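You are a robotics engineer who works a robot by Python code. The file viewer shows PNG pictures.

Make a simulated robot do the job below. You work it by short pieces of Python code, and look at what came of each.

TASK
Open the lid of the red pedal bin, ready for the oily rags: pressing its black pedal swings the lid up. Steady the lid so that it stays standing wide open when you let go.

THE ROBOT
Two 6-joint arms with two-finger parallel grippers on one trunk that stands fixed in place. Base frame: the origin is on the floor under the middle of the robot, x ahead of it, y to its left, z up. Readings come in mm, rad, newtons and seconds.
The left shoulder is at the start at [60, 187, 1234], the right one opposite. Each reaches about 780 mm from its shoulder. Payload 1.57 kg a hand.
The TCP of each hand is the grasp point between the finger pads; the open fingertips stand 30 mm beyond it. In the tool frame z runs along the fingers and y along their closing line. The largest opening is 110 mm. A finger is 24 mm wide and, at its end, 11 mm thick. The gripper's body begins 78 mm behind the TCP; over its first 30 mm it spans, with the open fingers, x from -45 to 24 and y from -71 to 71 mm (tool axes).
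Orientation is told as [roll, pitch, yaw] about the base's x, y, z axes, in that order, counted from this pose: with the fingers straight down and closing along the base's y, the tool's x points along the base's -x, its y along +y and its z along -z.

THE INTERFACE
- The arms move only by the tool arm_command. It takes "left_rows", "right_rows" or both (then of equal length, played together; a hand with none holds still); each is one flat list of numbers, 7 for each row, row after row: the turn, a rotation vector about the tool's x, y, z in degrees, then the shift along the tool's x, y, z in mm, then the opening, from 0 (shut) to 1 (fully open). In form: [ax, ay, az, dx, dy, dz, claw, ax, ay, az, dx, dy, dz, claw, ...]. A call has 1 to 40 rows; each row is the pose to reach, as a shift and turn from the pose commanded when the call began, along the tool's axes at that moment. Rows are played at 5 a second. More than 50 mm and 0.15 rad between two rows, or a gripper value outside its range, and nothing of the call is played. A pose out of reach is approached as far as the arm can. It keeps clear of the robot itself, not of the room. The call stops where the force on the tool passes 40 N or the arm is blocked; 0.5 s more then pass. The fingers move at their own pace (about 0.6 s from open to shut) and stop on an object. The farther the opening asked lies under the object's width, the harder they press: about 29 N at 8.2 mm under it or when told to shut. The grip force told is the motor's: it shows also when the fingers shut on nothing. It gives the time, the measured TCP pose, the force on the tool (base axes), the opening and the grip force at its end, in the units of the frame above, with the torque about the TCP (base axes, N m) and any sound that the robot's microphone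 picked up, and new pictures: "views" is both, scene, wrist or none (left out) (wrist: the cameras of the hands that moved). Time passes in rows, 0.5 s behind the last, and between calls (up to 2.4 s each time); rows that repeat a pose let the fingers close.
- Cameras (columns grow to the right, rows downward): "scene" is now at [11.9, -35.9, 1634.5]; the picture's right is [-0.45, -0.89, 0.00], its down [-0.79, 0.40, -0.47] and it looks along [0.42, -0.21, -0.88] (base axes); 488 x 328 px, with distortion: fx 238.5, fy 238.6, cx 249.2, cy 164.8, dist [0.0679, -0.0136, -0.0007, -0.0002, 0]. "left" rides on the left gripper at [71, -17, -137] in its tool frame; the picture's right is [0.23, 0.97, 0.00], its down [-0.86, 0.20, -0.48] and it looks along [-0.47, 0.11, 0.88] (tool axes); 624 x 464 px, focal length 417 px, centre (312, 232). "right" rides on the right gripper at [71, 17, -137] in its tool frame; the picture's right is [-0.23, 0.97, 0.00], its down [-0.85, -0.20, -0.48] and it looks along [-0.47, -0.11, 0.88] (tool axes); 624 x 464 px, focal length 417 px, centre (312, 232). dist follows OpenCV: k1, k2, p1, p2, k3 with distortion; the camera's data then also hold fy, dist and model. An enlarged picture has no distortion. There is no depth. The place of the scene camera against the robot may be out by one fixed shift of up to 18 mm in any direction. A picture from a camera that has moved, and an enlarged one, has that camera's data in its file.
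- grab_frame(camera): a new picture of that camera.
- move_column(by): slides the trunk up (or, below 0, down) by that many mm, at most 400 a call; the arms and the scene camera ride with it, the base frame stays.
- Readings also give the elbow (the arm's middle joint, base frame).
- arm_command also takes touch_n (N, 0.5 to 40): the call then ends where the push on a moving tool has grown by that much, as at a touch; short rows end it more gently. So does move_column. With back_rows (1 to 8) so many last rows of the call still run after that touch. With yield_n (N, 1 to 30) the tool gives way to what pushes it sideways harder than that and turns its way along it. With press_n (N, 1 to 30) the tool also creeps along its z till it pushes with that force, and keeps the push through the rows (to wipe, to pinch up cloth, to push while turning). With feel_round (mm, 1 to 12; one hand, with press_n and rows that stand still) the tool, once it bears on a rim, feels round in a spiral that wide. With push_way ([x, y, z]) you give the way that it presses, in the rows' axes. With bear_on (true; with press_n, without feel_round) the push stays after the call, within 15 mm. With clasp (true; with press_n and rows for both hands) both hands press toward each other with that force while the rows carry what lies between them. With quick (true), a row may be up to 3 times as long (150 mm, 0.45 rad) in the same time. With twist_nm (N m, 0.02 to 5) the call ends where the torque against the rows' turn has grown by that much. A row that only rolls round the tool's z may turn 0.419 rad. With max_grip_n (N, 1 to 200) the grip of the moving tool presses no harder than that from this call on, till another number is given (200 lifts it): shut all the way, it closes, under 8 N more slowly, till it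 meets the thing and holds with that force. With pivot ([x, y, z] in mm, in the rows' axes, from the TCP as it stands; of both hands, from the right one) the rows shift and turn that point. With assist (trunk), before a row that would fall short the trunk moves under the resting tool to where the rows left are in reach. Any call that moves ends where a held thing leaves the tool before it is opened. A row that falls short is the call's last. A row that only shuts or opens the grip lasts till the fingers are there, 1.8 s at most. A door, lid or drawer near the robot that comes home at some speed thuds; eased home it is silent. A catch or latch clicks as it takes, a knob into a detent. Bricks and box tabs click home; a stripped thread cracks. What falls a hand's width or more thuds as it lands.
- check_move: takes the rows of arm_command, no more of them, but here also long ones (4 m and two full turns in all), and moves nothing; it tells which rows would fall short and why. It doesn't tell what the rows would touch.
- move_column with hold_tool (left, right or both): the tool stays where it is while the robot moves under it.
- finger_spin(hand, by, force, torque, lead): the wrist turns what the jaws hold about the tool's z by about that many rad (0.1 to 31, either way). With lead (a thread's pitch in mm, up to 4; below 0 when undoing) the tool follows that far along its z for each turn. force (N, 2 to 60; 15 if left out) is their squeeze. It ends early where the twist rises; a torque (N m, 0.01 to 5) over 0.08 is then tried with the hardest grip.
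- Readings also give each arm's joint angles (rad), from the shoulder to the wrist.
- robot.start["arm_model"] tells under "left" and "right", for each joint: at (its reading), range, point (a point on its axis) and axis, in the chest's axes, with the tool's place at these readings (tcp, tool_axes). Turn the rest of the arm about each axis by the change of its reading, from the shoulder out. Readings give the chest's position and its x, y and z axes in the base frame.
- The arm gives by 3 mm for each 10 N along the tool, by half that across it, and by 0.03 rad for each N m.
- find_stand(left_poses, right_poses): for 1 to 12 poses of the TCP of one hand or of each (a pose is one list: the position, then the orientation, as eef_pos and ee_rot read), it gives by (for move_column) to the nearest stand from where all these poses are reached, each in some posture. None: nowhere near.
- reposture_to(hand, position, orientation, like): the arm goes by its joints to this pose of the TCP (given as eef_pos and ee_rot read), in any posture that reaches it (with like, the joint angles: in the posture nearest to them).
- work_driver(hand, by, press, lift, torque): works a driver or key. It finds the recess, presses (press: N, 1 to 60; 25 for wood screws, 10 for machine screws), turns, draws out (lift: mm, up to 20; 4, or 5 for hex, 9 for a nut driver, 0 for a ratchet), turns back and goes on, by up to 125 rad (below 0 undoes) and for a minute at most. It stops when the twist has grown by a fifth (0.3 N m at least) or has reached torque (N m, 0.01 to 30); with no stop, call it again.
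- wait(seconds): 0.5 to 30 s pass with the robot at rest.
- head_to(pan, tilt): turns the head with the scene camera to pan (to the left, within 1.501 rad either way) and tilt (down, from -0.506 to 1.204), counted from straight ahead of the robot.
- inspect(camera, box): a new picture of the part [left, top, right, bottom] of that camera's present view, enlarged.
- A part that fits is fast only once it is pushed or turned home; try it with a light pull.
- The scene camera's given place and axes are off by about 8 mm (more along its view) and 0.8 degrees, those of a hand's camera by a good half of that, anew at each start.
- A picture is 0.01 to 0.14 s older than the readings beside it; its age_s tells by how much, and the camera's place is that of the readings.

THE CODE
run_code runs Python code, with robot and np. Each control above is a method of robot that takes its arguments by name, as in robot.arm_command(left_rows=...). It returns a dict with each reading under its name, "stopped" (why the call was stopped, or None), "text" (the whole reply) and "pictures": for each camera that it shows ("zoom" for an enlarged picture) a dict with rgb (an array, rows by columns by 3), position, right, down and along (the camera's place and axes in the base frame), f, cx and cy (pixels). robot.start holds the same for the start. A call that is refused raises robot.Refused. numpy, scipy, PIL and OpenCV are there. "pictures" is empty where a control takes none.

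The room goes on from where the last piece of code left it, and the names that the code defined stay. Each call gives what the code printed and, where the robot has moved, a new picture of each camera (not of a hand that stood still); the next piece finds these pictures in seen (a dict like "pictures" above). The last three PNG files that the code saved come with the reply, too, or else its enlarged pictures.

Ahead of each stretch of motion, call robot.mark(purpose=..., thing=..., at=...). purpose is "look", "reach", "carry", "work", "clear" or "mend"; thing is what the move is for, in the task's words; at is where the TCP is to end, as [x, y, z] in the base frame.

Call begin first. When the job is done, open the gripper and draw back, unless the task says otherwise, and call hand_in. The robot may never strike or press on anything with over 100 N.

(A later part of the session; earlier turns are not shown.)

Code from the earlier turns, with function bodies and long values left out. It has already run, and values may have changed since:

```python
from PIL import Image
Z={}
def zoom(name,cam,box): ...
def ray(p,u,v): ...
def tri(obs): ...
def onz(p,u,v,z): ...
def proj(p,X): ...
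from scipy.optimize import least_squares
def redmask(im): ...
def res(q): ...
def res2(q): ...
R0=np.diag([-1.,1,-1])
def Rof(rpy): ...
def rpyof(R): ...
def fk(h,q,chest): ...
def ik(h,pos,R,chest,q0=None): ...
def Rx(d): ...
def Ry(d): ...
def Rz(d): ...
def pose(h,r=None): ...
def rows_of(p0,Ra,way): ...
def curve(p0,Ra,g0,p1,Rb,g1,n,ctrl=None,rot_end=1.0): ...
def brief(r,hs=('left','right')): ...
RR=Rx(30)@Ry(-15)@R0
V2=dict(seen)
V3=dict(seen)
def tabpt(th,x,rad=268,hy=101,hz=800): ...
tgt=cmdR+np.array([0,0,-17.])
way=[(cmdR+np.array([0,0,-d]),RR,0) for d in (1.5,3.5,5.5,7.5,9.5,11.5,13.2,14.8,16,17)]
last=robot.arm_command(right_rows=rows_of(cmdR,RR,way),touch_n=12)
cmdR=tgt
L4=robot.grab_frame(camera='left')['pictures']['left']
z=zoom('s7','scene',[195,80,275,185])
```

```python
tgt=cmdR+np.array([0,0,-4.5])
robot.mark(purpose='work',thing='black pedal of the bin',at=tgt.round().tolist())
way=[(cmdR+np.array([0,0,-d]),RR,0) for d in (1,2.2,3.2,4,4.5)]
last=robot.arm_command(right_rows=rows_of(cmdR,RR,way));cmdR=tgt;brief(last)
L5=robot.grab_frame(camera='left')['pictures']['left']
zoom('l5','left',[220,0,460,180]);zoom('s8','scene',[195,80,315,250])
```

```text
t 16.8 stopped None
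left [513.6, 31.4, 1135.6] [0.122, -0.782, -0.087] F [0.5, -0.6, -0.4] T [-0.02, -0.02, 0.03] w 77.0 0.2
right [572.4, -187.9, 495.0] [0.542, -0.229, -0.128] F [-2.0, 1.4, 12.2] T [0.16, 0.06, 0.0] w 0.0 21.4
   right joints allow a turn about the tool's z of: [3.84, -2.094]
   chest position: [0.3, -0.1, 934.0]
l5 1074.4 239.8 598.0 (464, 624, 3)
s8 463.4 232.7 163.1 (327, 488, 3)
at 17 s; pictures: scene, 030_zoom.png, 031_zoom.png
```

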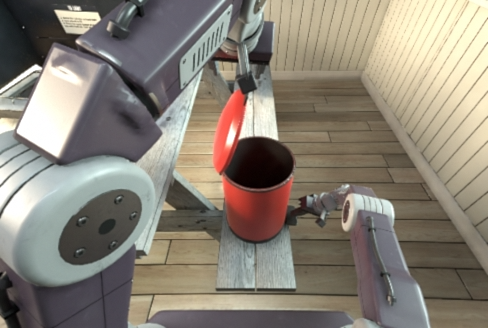

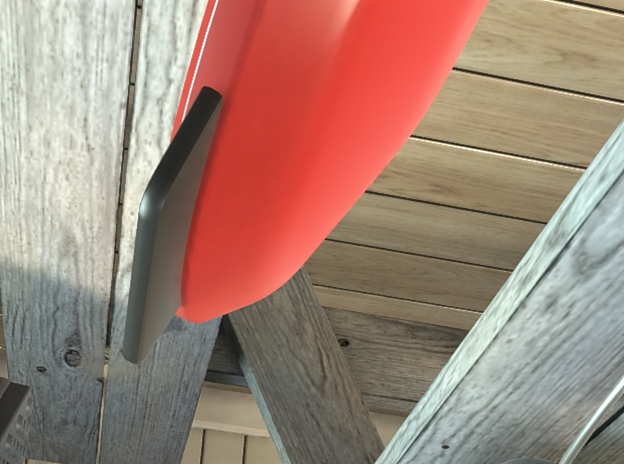

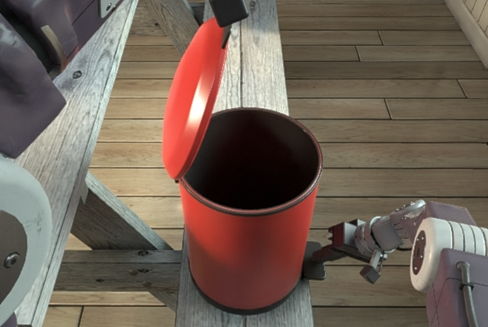

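```python
def onx(p,u,v,x):
    o,d=ray(p,u,v);return (o+d*(x-o[0])/d[0]).round(1)
for dx in (-4,0,4):
    print(dx,'near tip',onx(Z['l5'],150,200,548+dx),'far tip',onx(Z['l5'],130,363,615+dx),'root',onx(Z['l5'],212,91,548+dx))
print('root tri',tri([(L4,294,31),(Z['s7'],278,80)]),'tip tri',tri([(L4,268,68),(Z['s7'],290,55)]))
print('lid low edge',onx(Z['s7'],198,290,570),onx(Z['s7'],198,290,548))
# lid outline in the scene picture: rim circle on the bin top
rim=[(520,366),(610,349),(700,358),(790,398),(850,465),(868,530),(850,598),(800,645),(410,590),(450,632)]
for z in (790,795,800):
    Q=np.array([onz(Z['s7'],u/2,v/2,z) for u,v in rim]);f=least_squares(lambda q:np.hypot(Q[:,0]-q[0],Q[:,1]-q[1])-q[2],[580,-20,120]);print(z,f.x)
print('closed tab root',onz(Z['r1'],355,208,797),onz(Z['l0'],108,167,797))
print('hinge block',tri([(Z['r0'],531,154),(Z['l0'],473,261),(Z['l2'],343,157)]),tri([(Z['r0'],523,256),(Z['l0'],451,353),(Z['l2'],270,413)]))
```

```text
-4 near tip [ 544.    11.2 1050.5] far tip [ 611.    11.5 1049.7] root [ 544.    20.8 1023.1]
0 near tip [ 548.    11.2 1047.6] far tip [ 615.    11.5 1047.6] root [ 548.    21.1 1019.6]
4 near tip [ 552.    11.2 1044.7] far tip [ 619.    11.5 1045.5] root [ 552.    21.3 1016. ]
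root tri (array([ 518.5,   12.5, 1043.8]), [4.8, 4.8]) tip tri (array([ 541.7,    3.2, 1049.1]), [4.4, 4.4])
lid low edge [570.   97.7 745.7] [548.   93.6 771.1]
790 [584.56 -26.85 124.49]
795 [579.79 -26.61 123.42]
800 [574.99 -26.41 122.28]
closed tab root [ 542.8 -141.   797. ] [ 543. -141.  797.]
hinge block (array([548.6, 107.7, 801.8]), [0.6, 0.9, 0.8]) (array([617.7, 107.8, 801. ]), [0.5, 0.8, 1.0])
at 17 s; pictures: none, as the robot has not moved
```

```python
HY,HZ=101.,795.
def lidpose(th,x=570.,rad=257.5,back=0.):
    R=Rx(90-th)@Ry(-45)@R0;t=np.radians(th)
    tip=np.array([x,HY-rad*np.cos(t),HZ+rad*np.sin(t)])
    return tip-(30+back)*R[:,2],R
g,G=lidpose(71)
b,B=pose('left')
lr=rows_of(b,B,curve(b,B,0.7,g,G,0.3,9,ctrl=g-55*G[:,2],rot_end=0.8))
print(g,robot.check_move(left_rows=lr)['text'])
ch=np.array(last['chest position'])
for th in (71,90,105,120): print(th,ik('left',*lidpose(th),ch,last['left_joint angles']))
robot.mark(purpose='reach',thing="tab of the bin's lid",at=g.round().tolist())
last=robot.arm_command(left_rows=lr);brief(last)
zoom('l6','left',[220,80,420,230])
```

```text
[ 548.79   10.26 1058.53] every row is in reach
71 (array([-0.63,  0.41,  0.  ,  1.14, -0.73,  1.13,  0.66]), np.float64(1.049772709876981e-13))
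90 (array([-0.27,  0.16,  0.  ,  1.4 , -0.26,  0.82,  0.37]), np.float64(3.0414120144231434e-13))
105 (array([ 0.09,  0.12,  0.  ,  1.52,  0.37,  0.75, -0.16]), np.float64(3.4676792379128577e-13))
120 (array([ 0.41,  0.22,  0.  ,  1.57,  0.89,  0.89, -0.6 ]), np.float64(2.6427208530175504e-13))
t 19.6 stopped None
left [549.5, 8.0, 1059.2] [0.455, -0.73, -0.314] F [0.3, 0.5, -0.8] T [-0.04, -0.01, 0.03] w 33.0 0.1
right [572.4, -187.9, 494.9] [0.542, -0.229, -0.128] F [-1.6, 1.6, 11.6] T [0.11, 0.04, 0.01] w 0.0 21.2
   left joints allow a turn about the tool's z of: [3.665, -2.269]
   chest position: [0.4, -0.2, 934.0]
l6 1289.2 287.3 470.2 (464, 624, 3)
at 20 s; pictures: scene, left, 035_zoom.png
```

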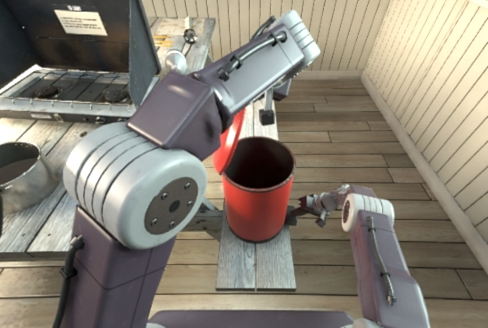

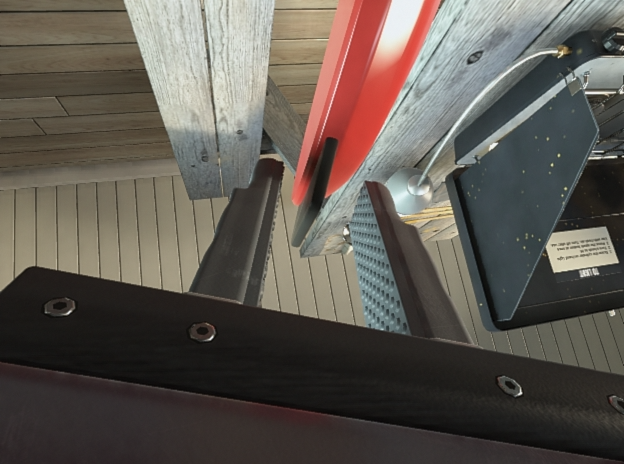

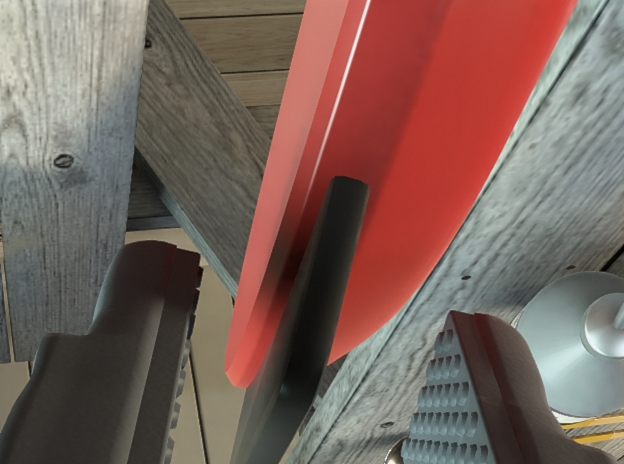

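```python
V6=dict(seen)
b,B=pose('left')
for n,o in {'root':[(Z['l5'],212,91),(Z['l6'],349,181)],'near':[(Z['l5'],150,203),(Z['l6'],298,405)],'far':[(Z['l5'],130,362),(V6['left'],296,246)]}.items():
    X,e=tri(o);print(n,X,e,'tool',B.T@(X-b),'r',np.hypot(X[1]-HY,X[2]-HZ))
for xx in (12,9,6): print(xx,proj(Z['l6'],np.array([b+B@[xx,-16.5,30],b+B@[xx,16.5,30]])).ravel())
c=b+B@[10,0,30];print(c,np.hypot(c[1]-HY,c[2]-HZ))
```

```text
root [ 538.2   20.5 1028.3] [0.0, 0.0] tool [31.49  1.71 15.62] r 246.7977714648169
near [ 540.3   10.6 1054.4] [0.8, 0.8] tool [10.32  0.9  -2.67] r 274.70078267089093
far [ 606.3   11.6 1051.8] [0.2, 0.2] tool [-34.49   0.9   45.86] r 271.9165313106211
12 [178.39 259.66 413.54 311.67]
9 [174.25 280.17 407.65 331.36]
6 [170.18 300.35 401.86 350.75]
[ 563.58   17.29 1032.45] 251.77378182199806
at 20 s; pictures: none, as the robot has not moved
```

```python
way=[(*lidpose(71.1,rad=259),0.18),(*lidpose(71.4,rad=260),0.07),(*lidpose(72,rad=260),0.07)]
ths=list(np.arange(73.5,90.1,1.5))+list(90+0.8*np.arange(1,26))
way+=[(*lidpose(t,rad=260),0.07) for t in ths]
lr=rows_of(g,G,way);print(len(way),robot.check_move(left_rows=lr)['text'])
robot.mark(purpose='work',thing='lid of the bin, steadied wide open',at=way[-1][0].round().tolist())
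last=robot.arm_command(left_rows=lr,touch_n=3);brief(last)
b,B=pose('left');tip=b+30*B[:,2];print('angle',np.degrees(np.arctan2(tip[2]-HZ,HY-tip[1])))
zoom('l7','left',[220,80,420,230])
```

```text
40 every row is in reach
t 26.2 stopped stopped in row 25 (left hand): the force on the tool changed by as much as was asked; the commanded pose now lies on the row's line, as far along as the tool got
left [550.3, 130.7, 1074.1] [-0.164, -0.785, 0.111] F [-0.7, -1.1, -0.2] T [0.0, -0.03, 0.02] w 8.3 0.3
right [572.7, -189.6, 495.8] [0.545, -0.225, -0.127] F [-2.1, -0.1, 4.9] T [0.04, 0.11, 0.01] w 0.0 20.9
   left joints allow a turn about the tool's z of: [3.142, -2.793]
   chest position: [0.7, -0.2, 933.9]
   stopped in row 25 (left hand): the force on the tool changed by as much as was asked; the commanded pose now lies on the row's line, as far along as the tool got
angle 96.00340524522417
l7 1289.2 287.3 470.2 (464, 624, 3)
at 26 s; pictures: scene, left, 039_zoom.png
```

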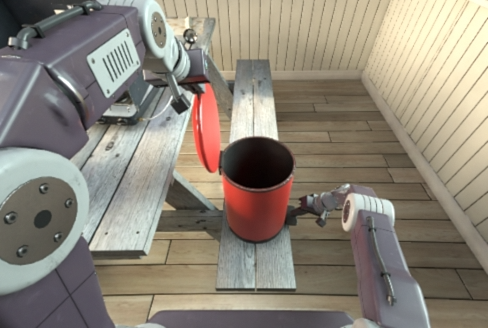

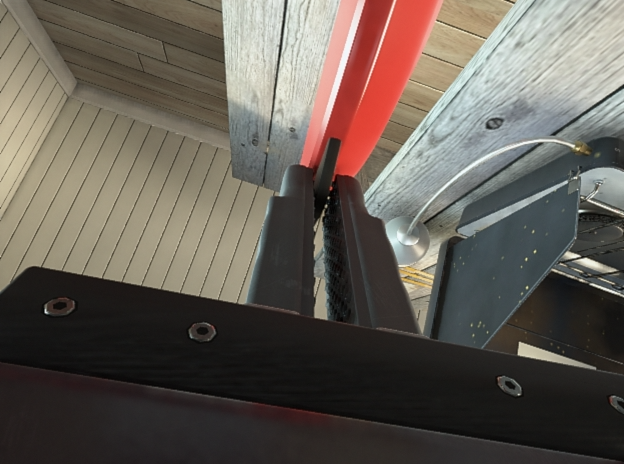

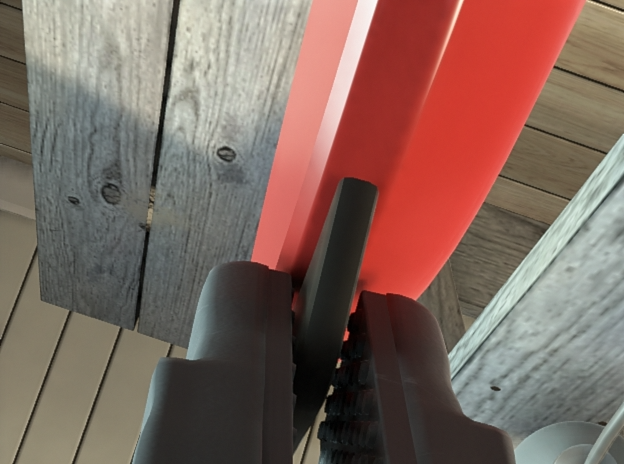

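```python
V7=dict(seen)
b,B=pose('left')
tgt=cmdR+np.array([0,-3,48.])
robot.mark(purpose='clear',thing='black pedal and lid',at=tgt.round().tolist())
wr=curve(cmdR,RR,0,tgt,RR,0,10,ctrl=cmdR+np.array([0,0,26.]))
wl=curve(b,B,0.11,b,B,0.42,10)
last=robot.arm_command(left_rows=rows_of(b,B,wl),right_rows=rows_of(cmdR,RR,wr));cmdR=tgt;brief(last)
zoom('l8','left',[220,80,420,230]);zoom('s9','scene',[170,70,330,250])
```

```text
t 28.4 stopped None
left [549.3, 130.2, 1074.0] [-0.17, -0.777, 0.117] F [1.1, 0.8, -0.8] T [-0.03, -0.02, 0.0] w 45.2 0.0
right [572.6, -192.4, 542.7] [0.541, -0.228, -0.127] F [-0.4, 0.3, 0.3] T [0.0, -0.02, -0.04] w 0.0 21.2
   left joints allow a turn about the tool's z of: [3.142, -2.793]
   right joints allow a turn about the tool's z of: [3.84, -2.094]
   chest position: [1.9, -0.2, 934.1]
l8 1289.2 287.3 470.2 (464, 624, 3)
s9 438.0 242.5 172.1 (327, 488, 3)
at 28 s; pictures: scene, right, left, 042_zoom.png, 043_zoom.png
```

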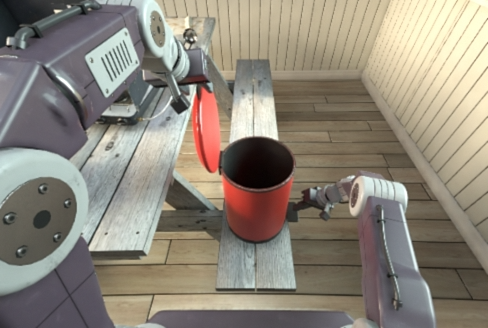

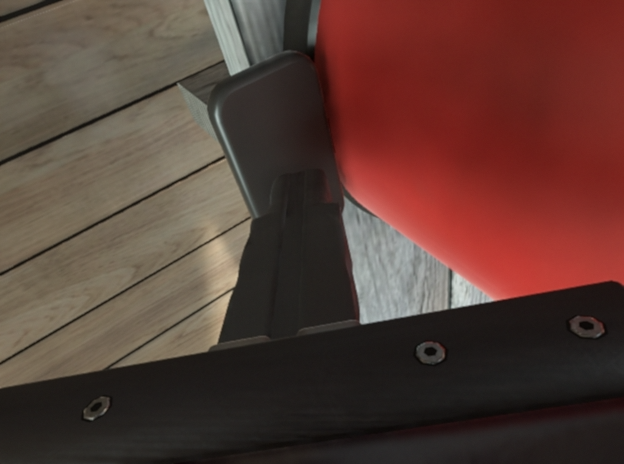

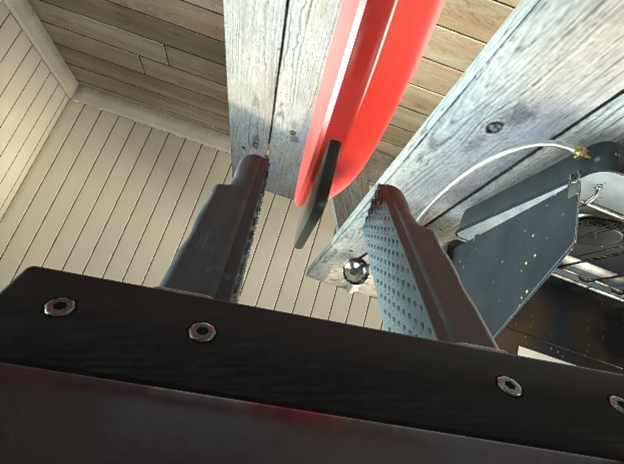

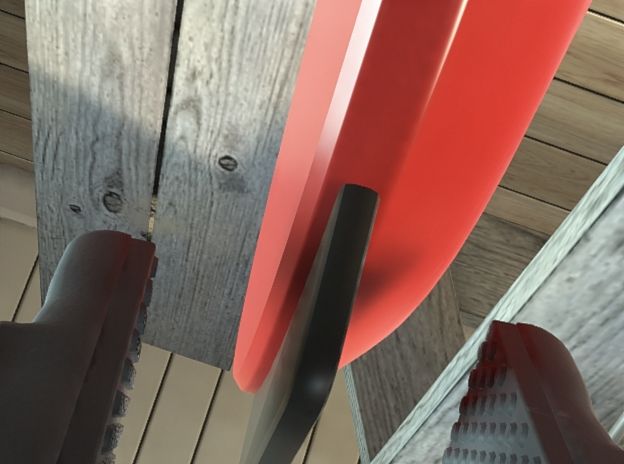

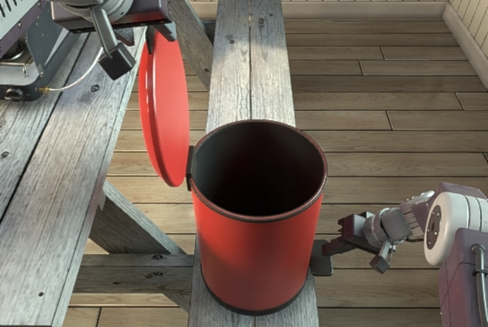

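```python
b,B=pose('left')
tl=b-125*B[:,2]+np.array([-25,0,-10.]);tr=np.array([520,-300,670.])
lr=rows_of(b,B,curve(b,B,0.42,tl,B,1,8,ctrl=b-70*B[:,2]));rr=rows_of(cmdR,RR,curve(cmdR,RR,0,tr,RR,1,8))
c=robot.check_move(left_rows=lr,right_rows=rr)['text'];print(c)
if 'every row is in reach' in c:
    robot.mark(purpose='clear',thing='red pedal bin and its lid',at=tl.round().tolist())
    last=robot.arm_command(left_rows=lr,right_rows=rr);brief(last)
    last=robot.wait(seconds=2);brief(last)
    zoom('s10','scene',[170,70,330,250])
```

```text
every row is in reach
t 30.4 stopped None
left [433.9, 141.7, 1151.8] [-0.179, -0.78, 0.123] F [0.3, -1.4, -0.2] T [-0.01, -0.02, -0.01] w 110.1 0.0
right [520.5, -301.6, 673.7] [0.542, -0.228, -0.133] F [-0.4, 0.0, 0.6] T [0.0, 0.01, -0.03] w 109.8 0.0
   left joints allow a turn about the tool's z of: [3.142, -2.793]
   right joints allow a turn about the tool's z of: [4.014, -1.92]
   chest position: [1.4, -0.5, 934.1]
t 32.4 stopped None
left [434.0, 141.7, 1151.8] [-0.179, -0.78, 0.123] F [0.5, -0.1, 0.6] T [0.01, 0.01, 0.0] w 110.1 0.1
right [520.6, -301.6, 673.7] [0.542, -0.228, -0.133] F [0.3, 0.7, -0.2] T [0.03, -0.01, 0.02] w 109.8 0.1
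   chest position: [0.9, -0.8, 934.5]
s10 438.0 242.5 172.1 (327, 488, 3)
at 32 s; pictures: scene, right, left, 048_zoom.png
```

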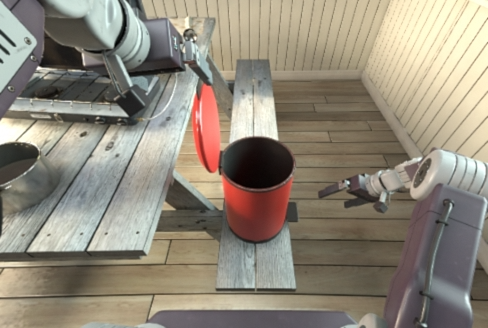

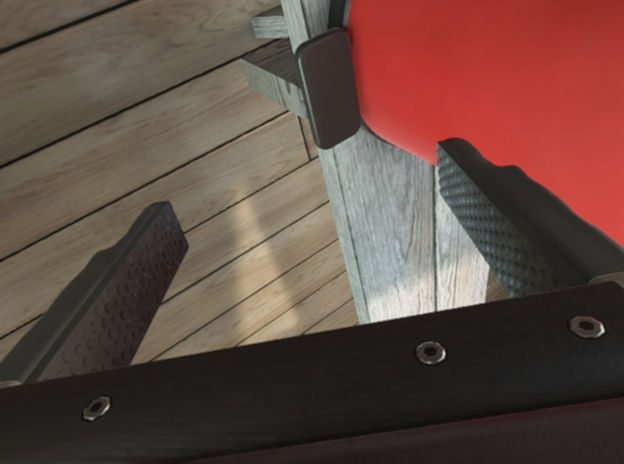

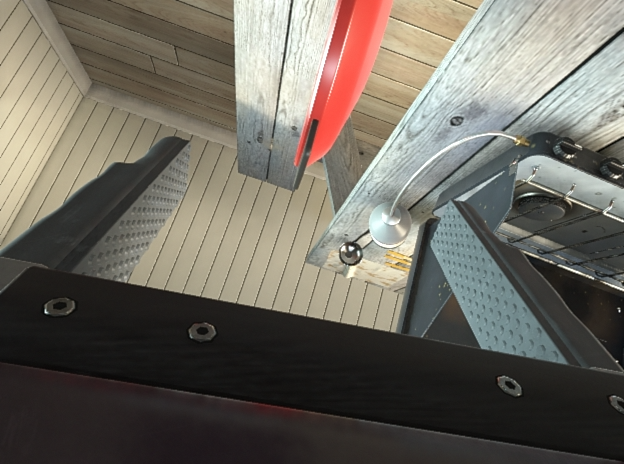

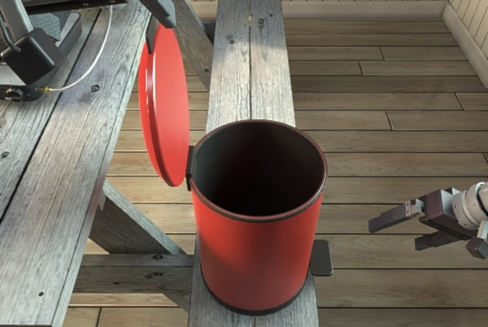

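Request:
hand_in()

```text
Handed in.
```

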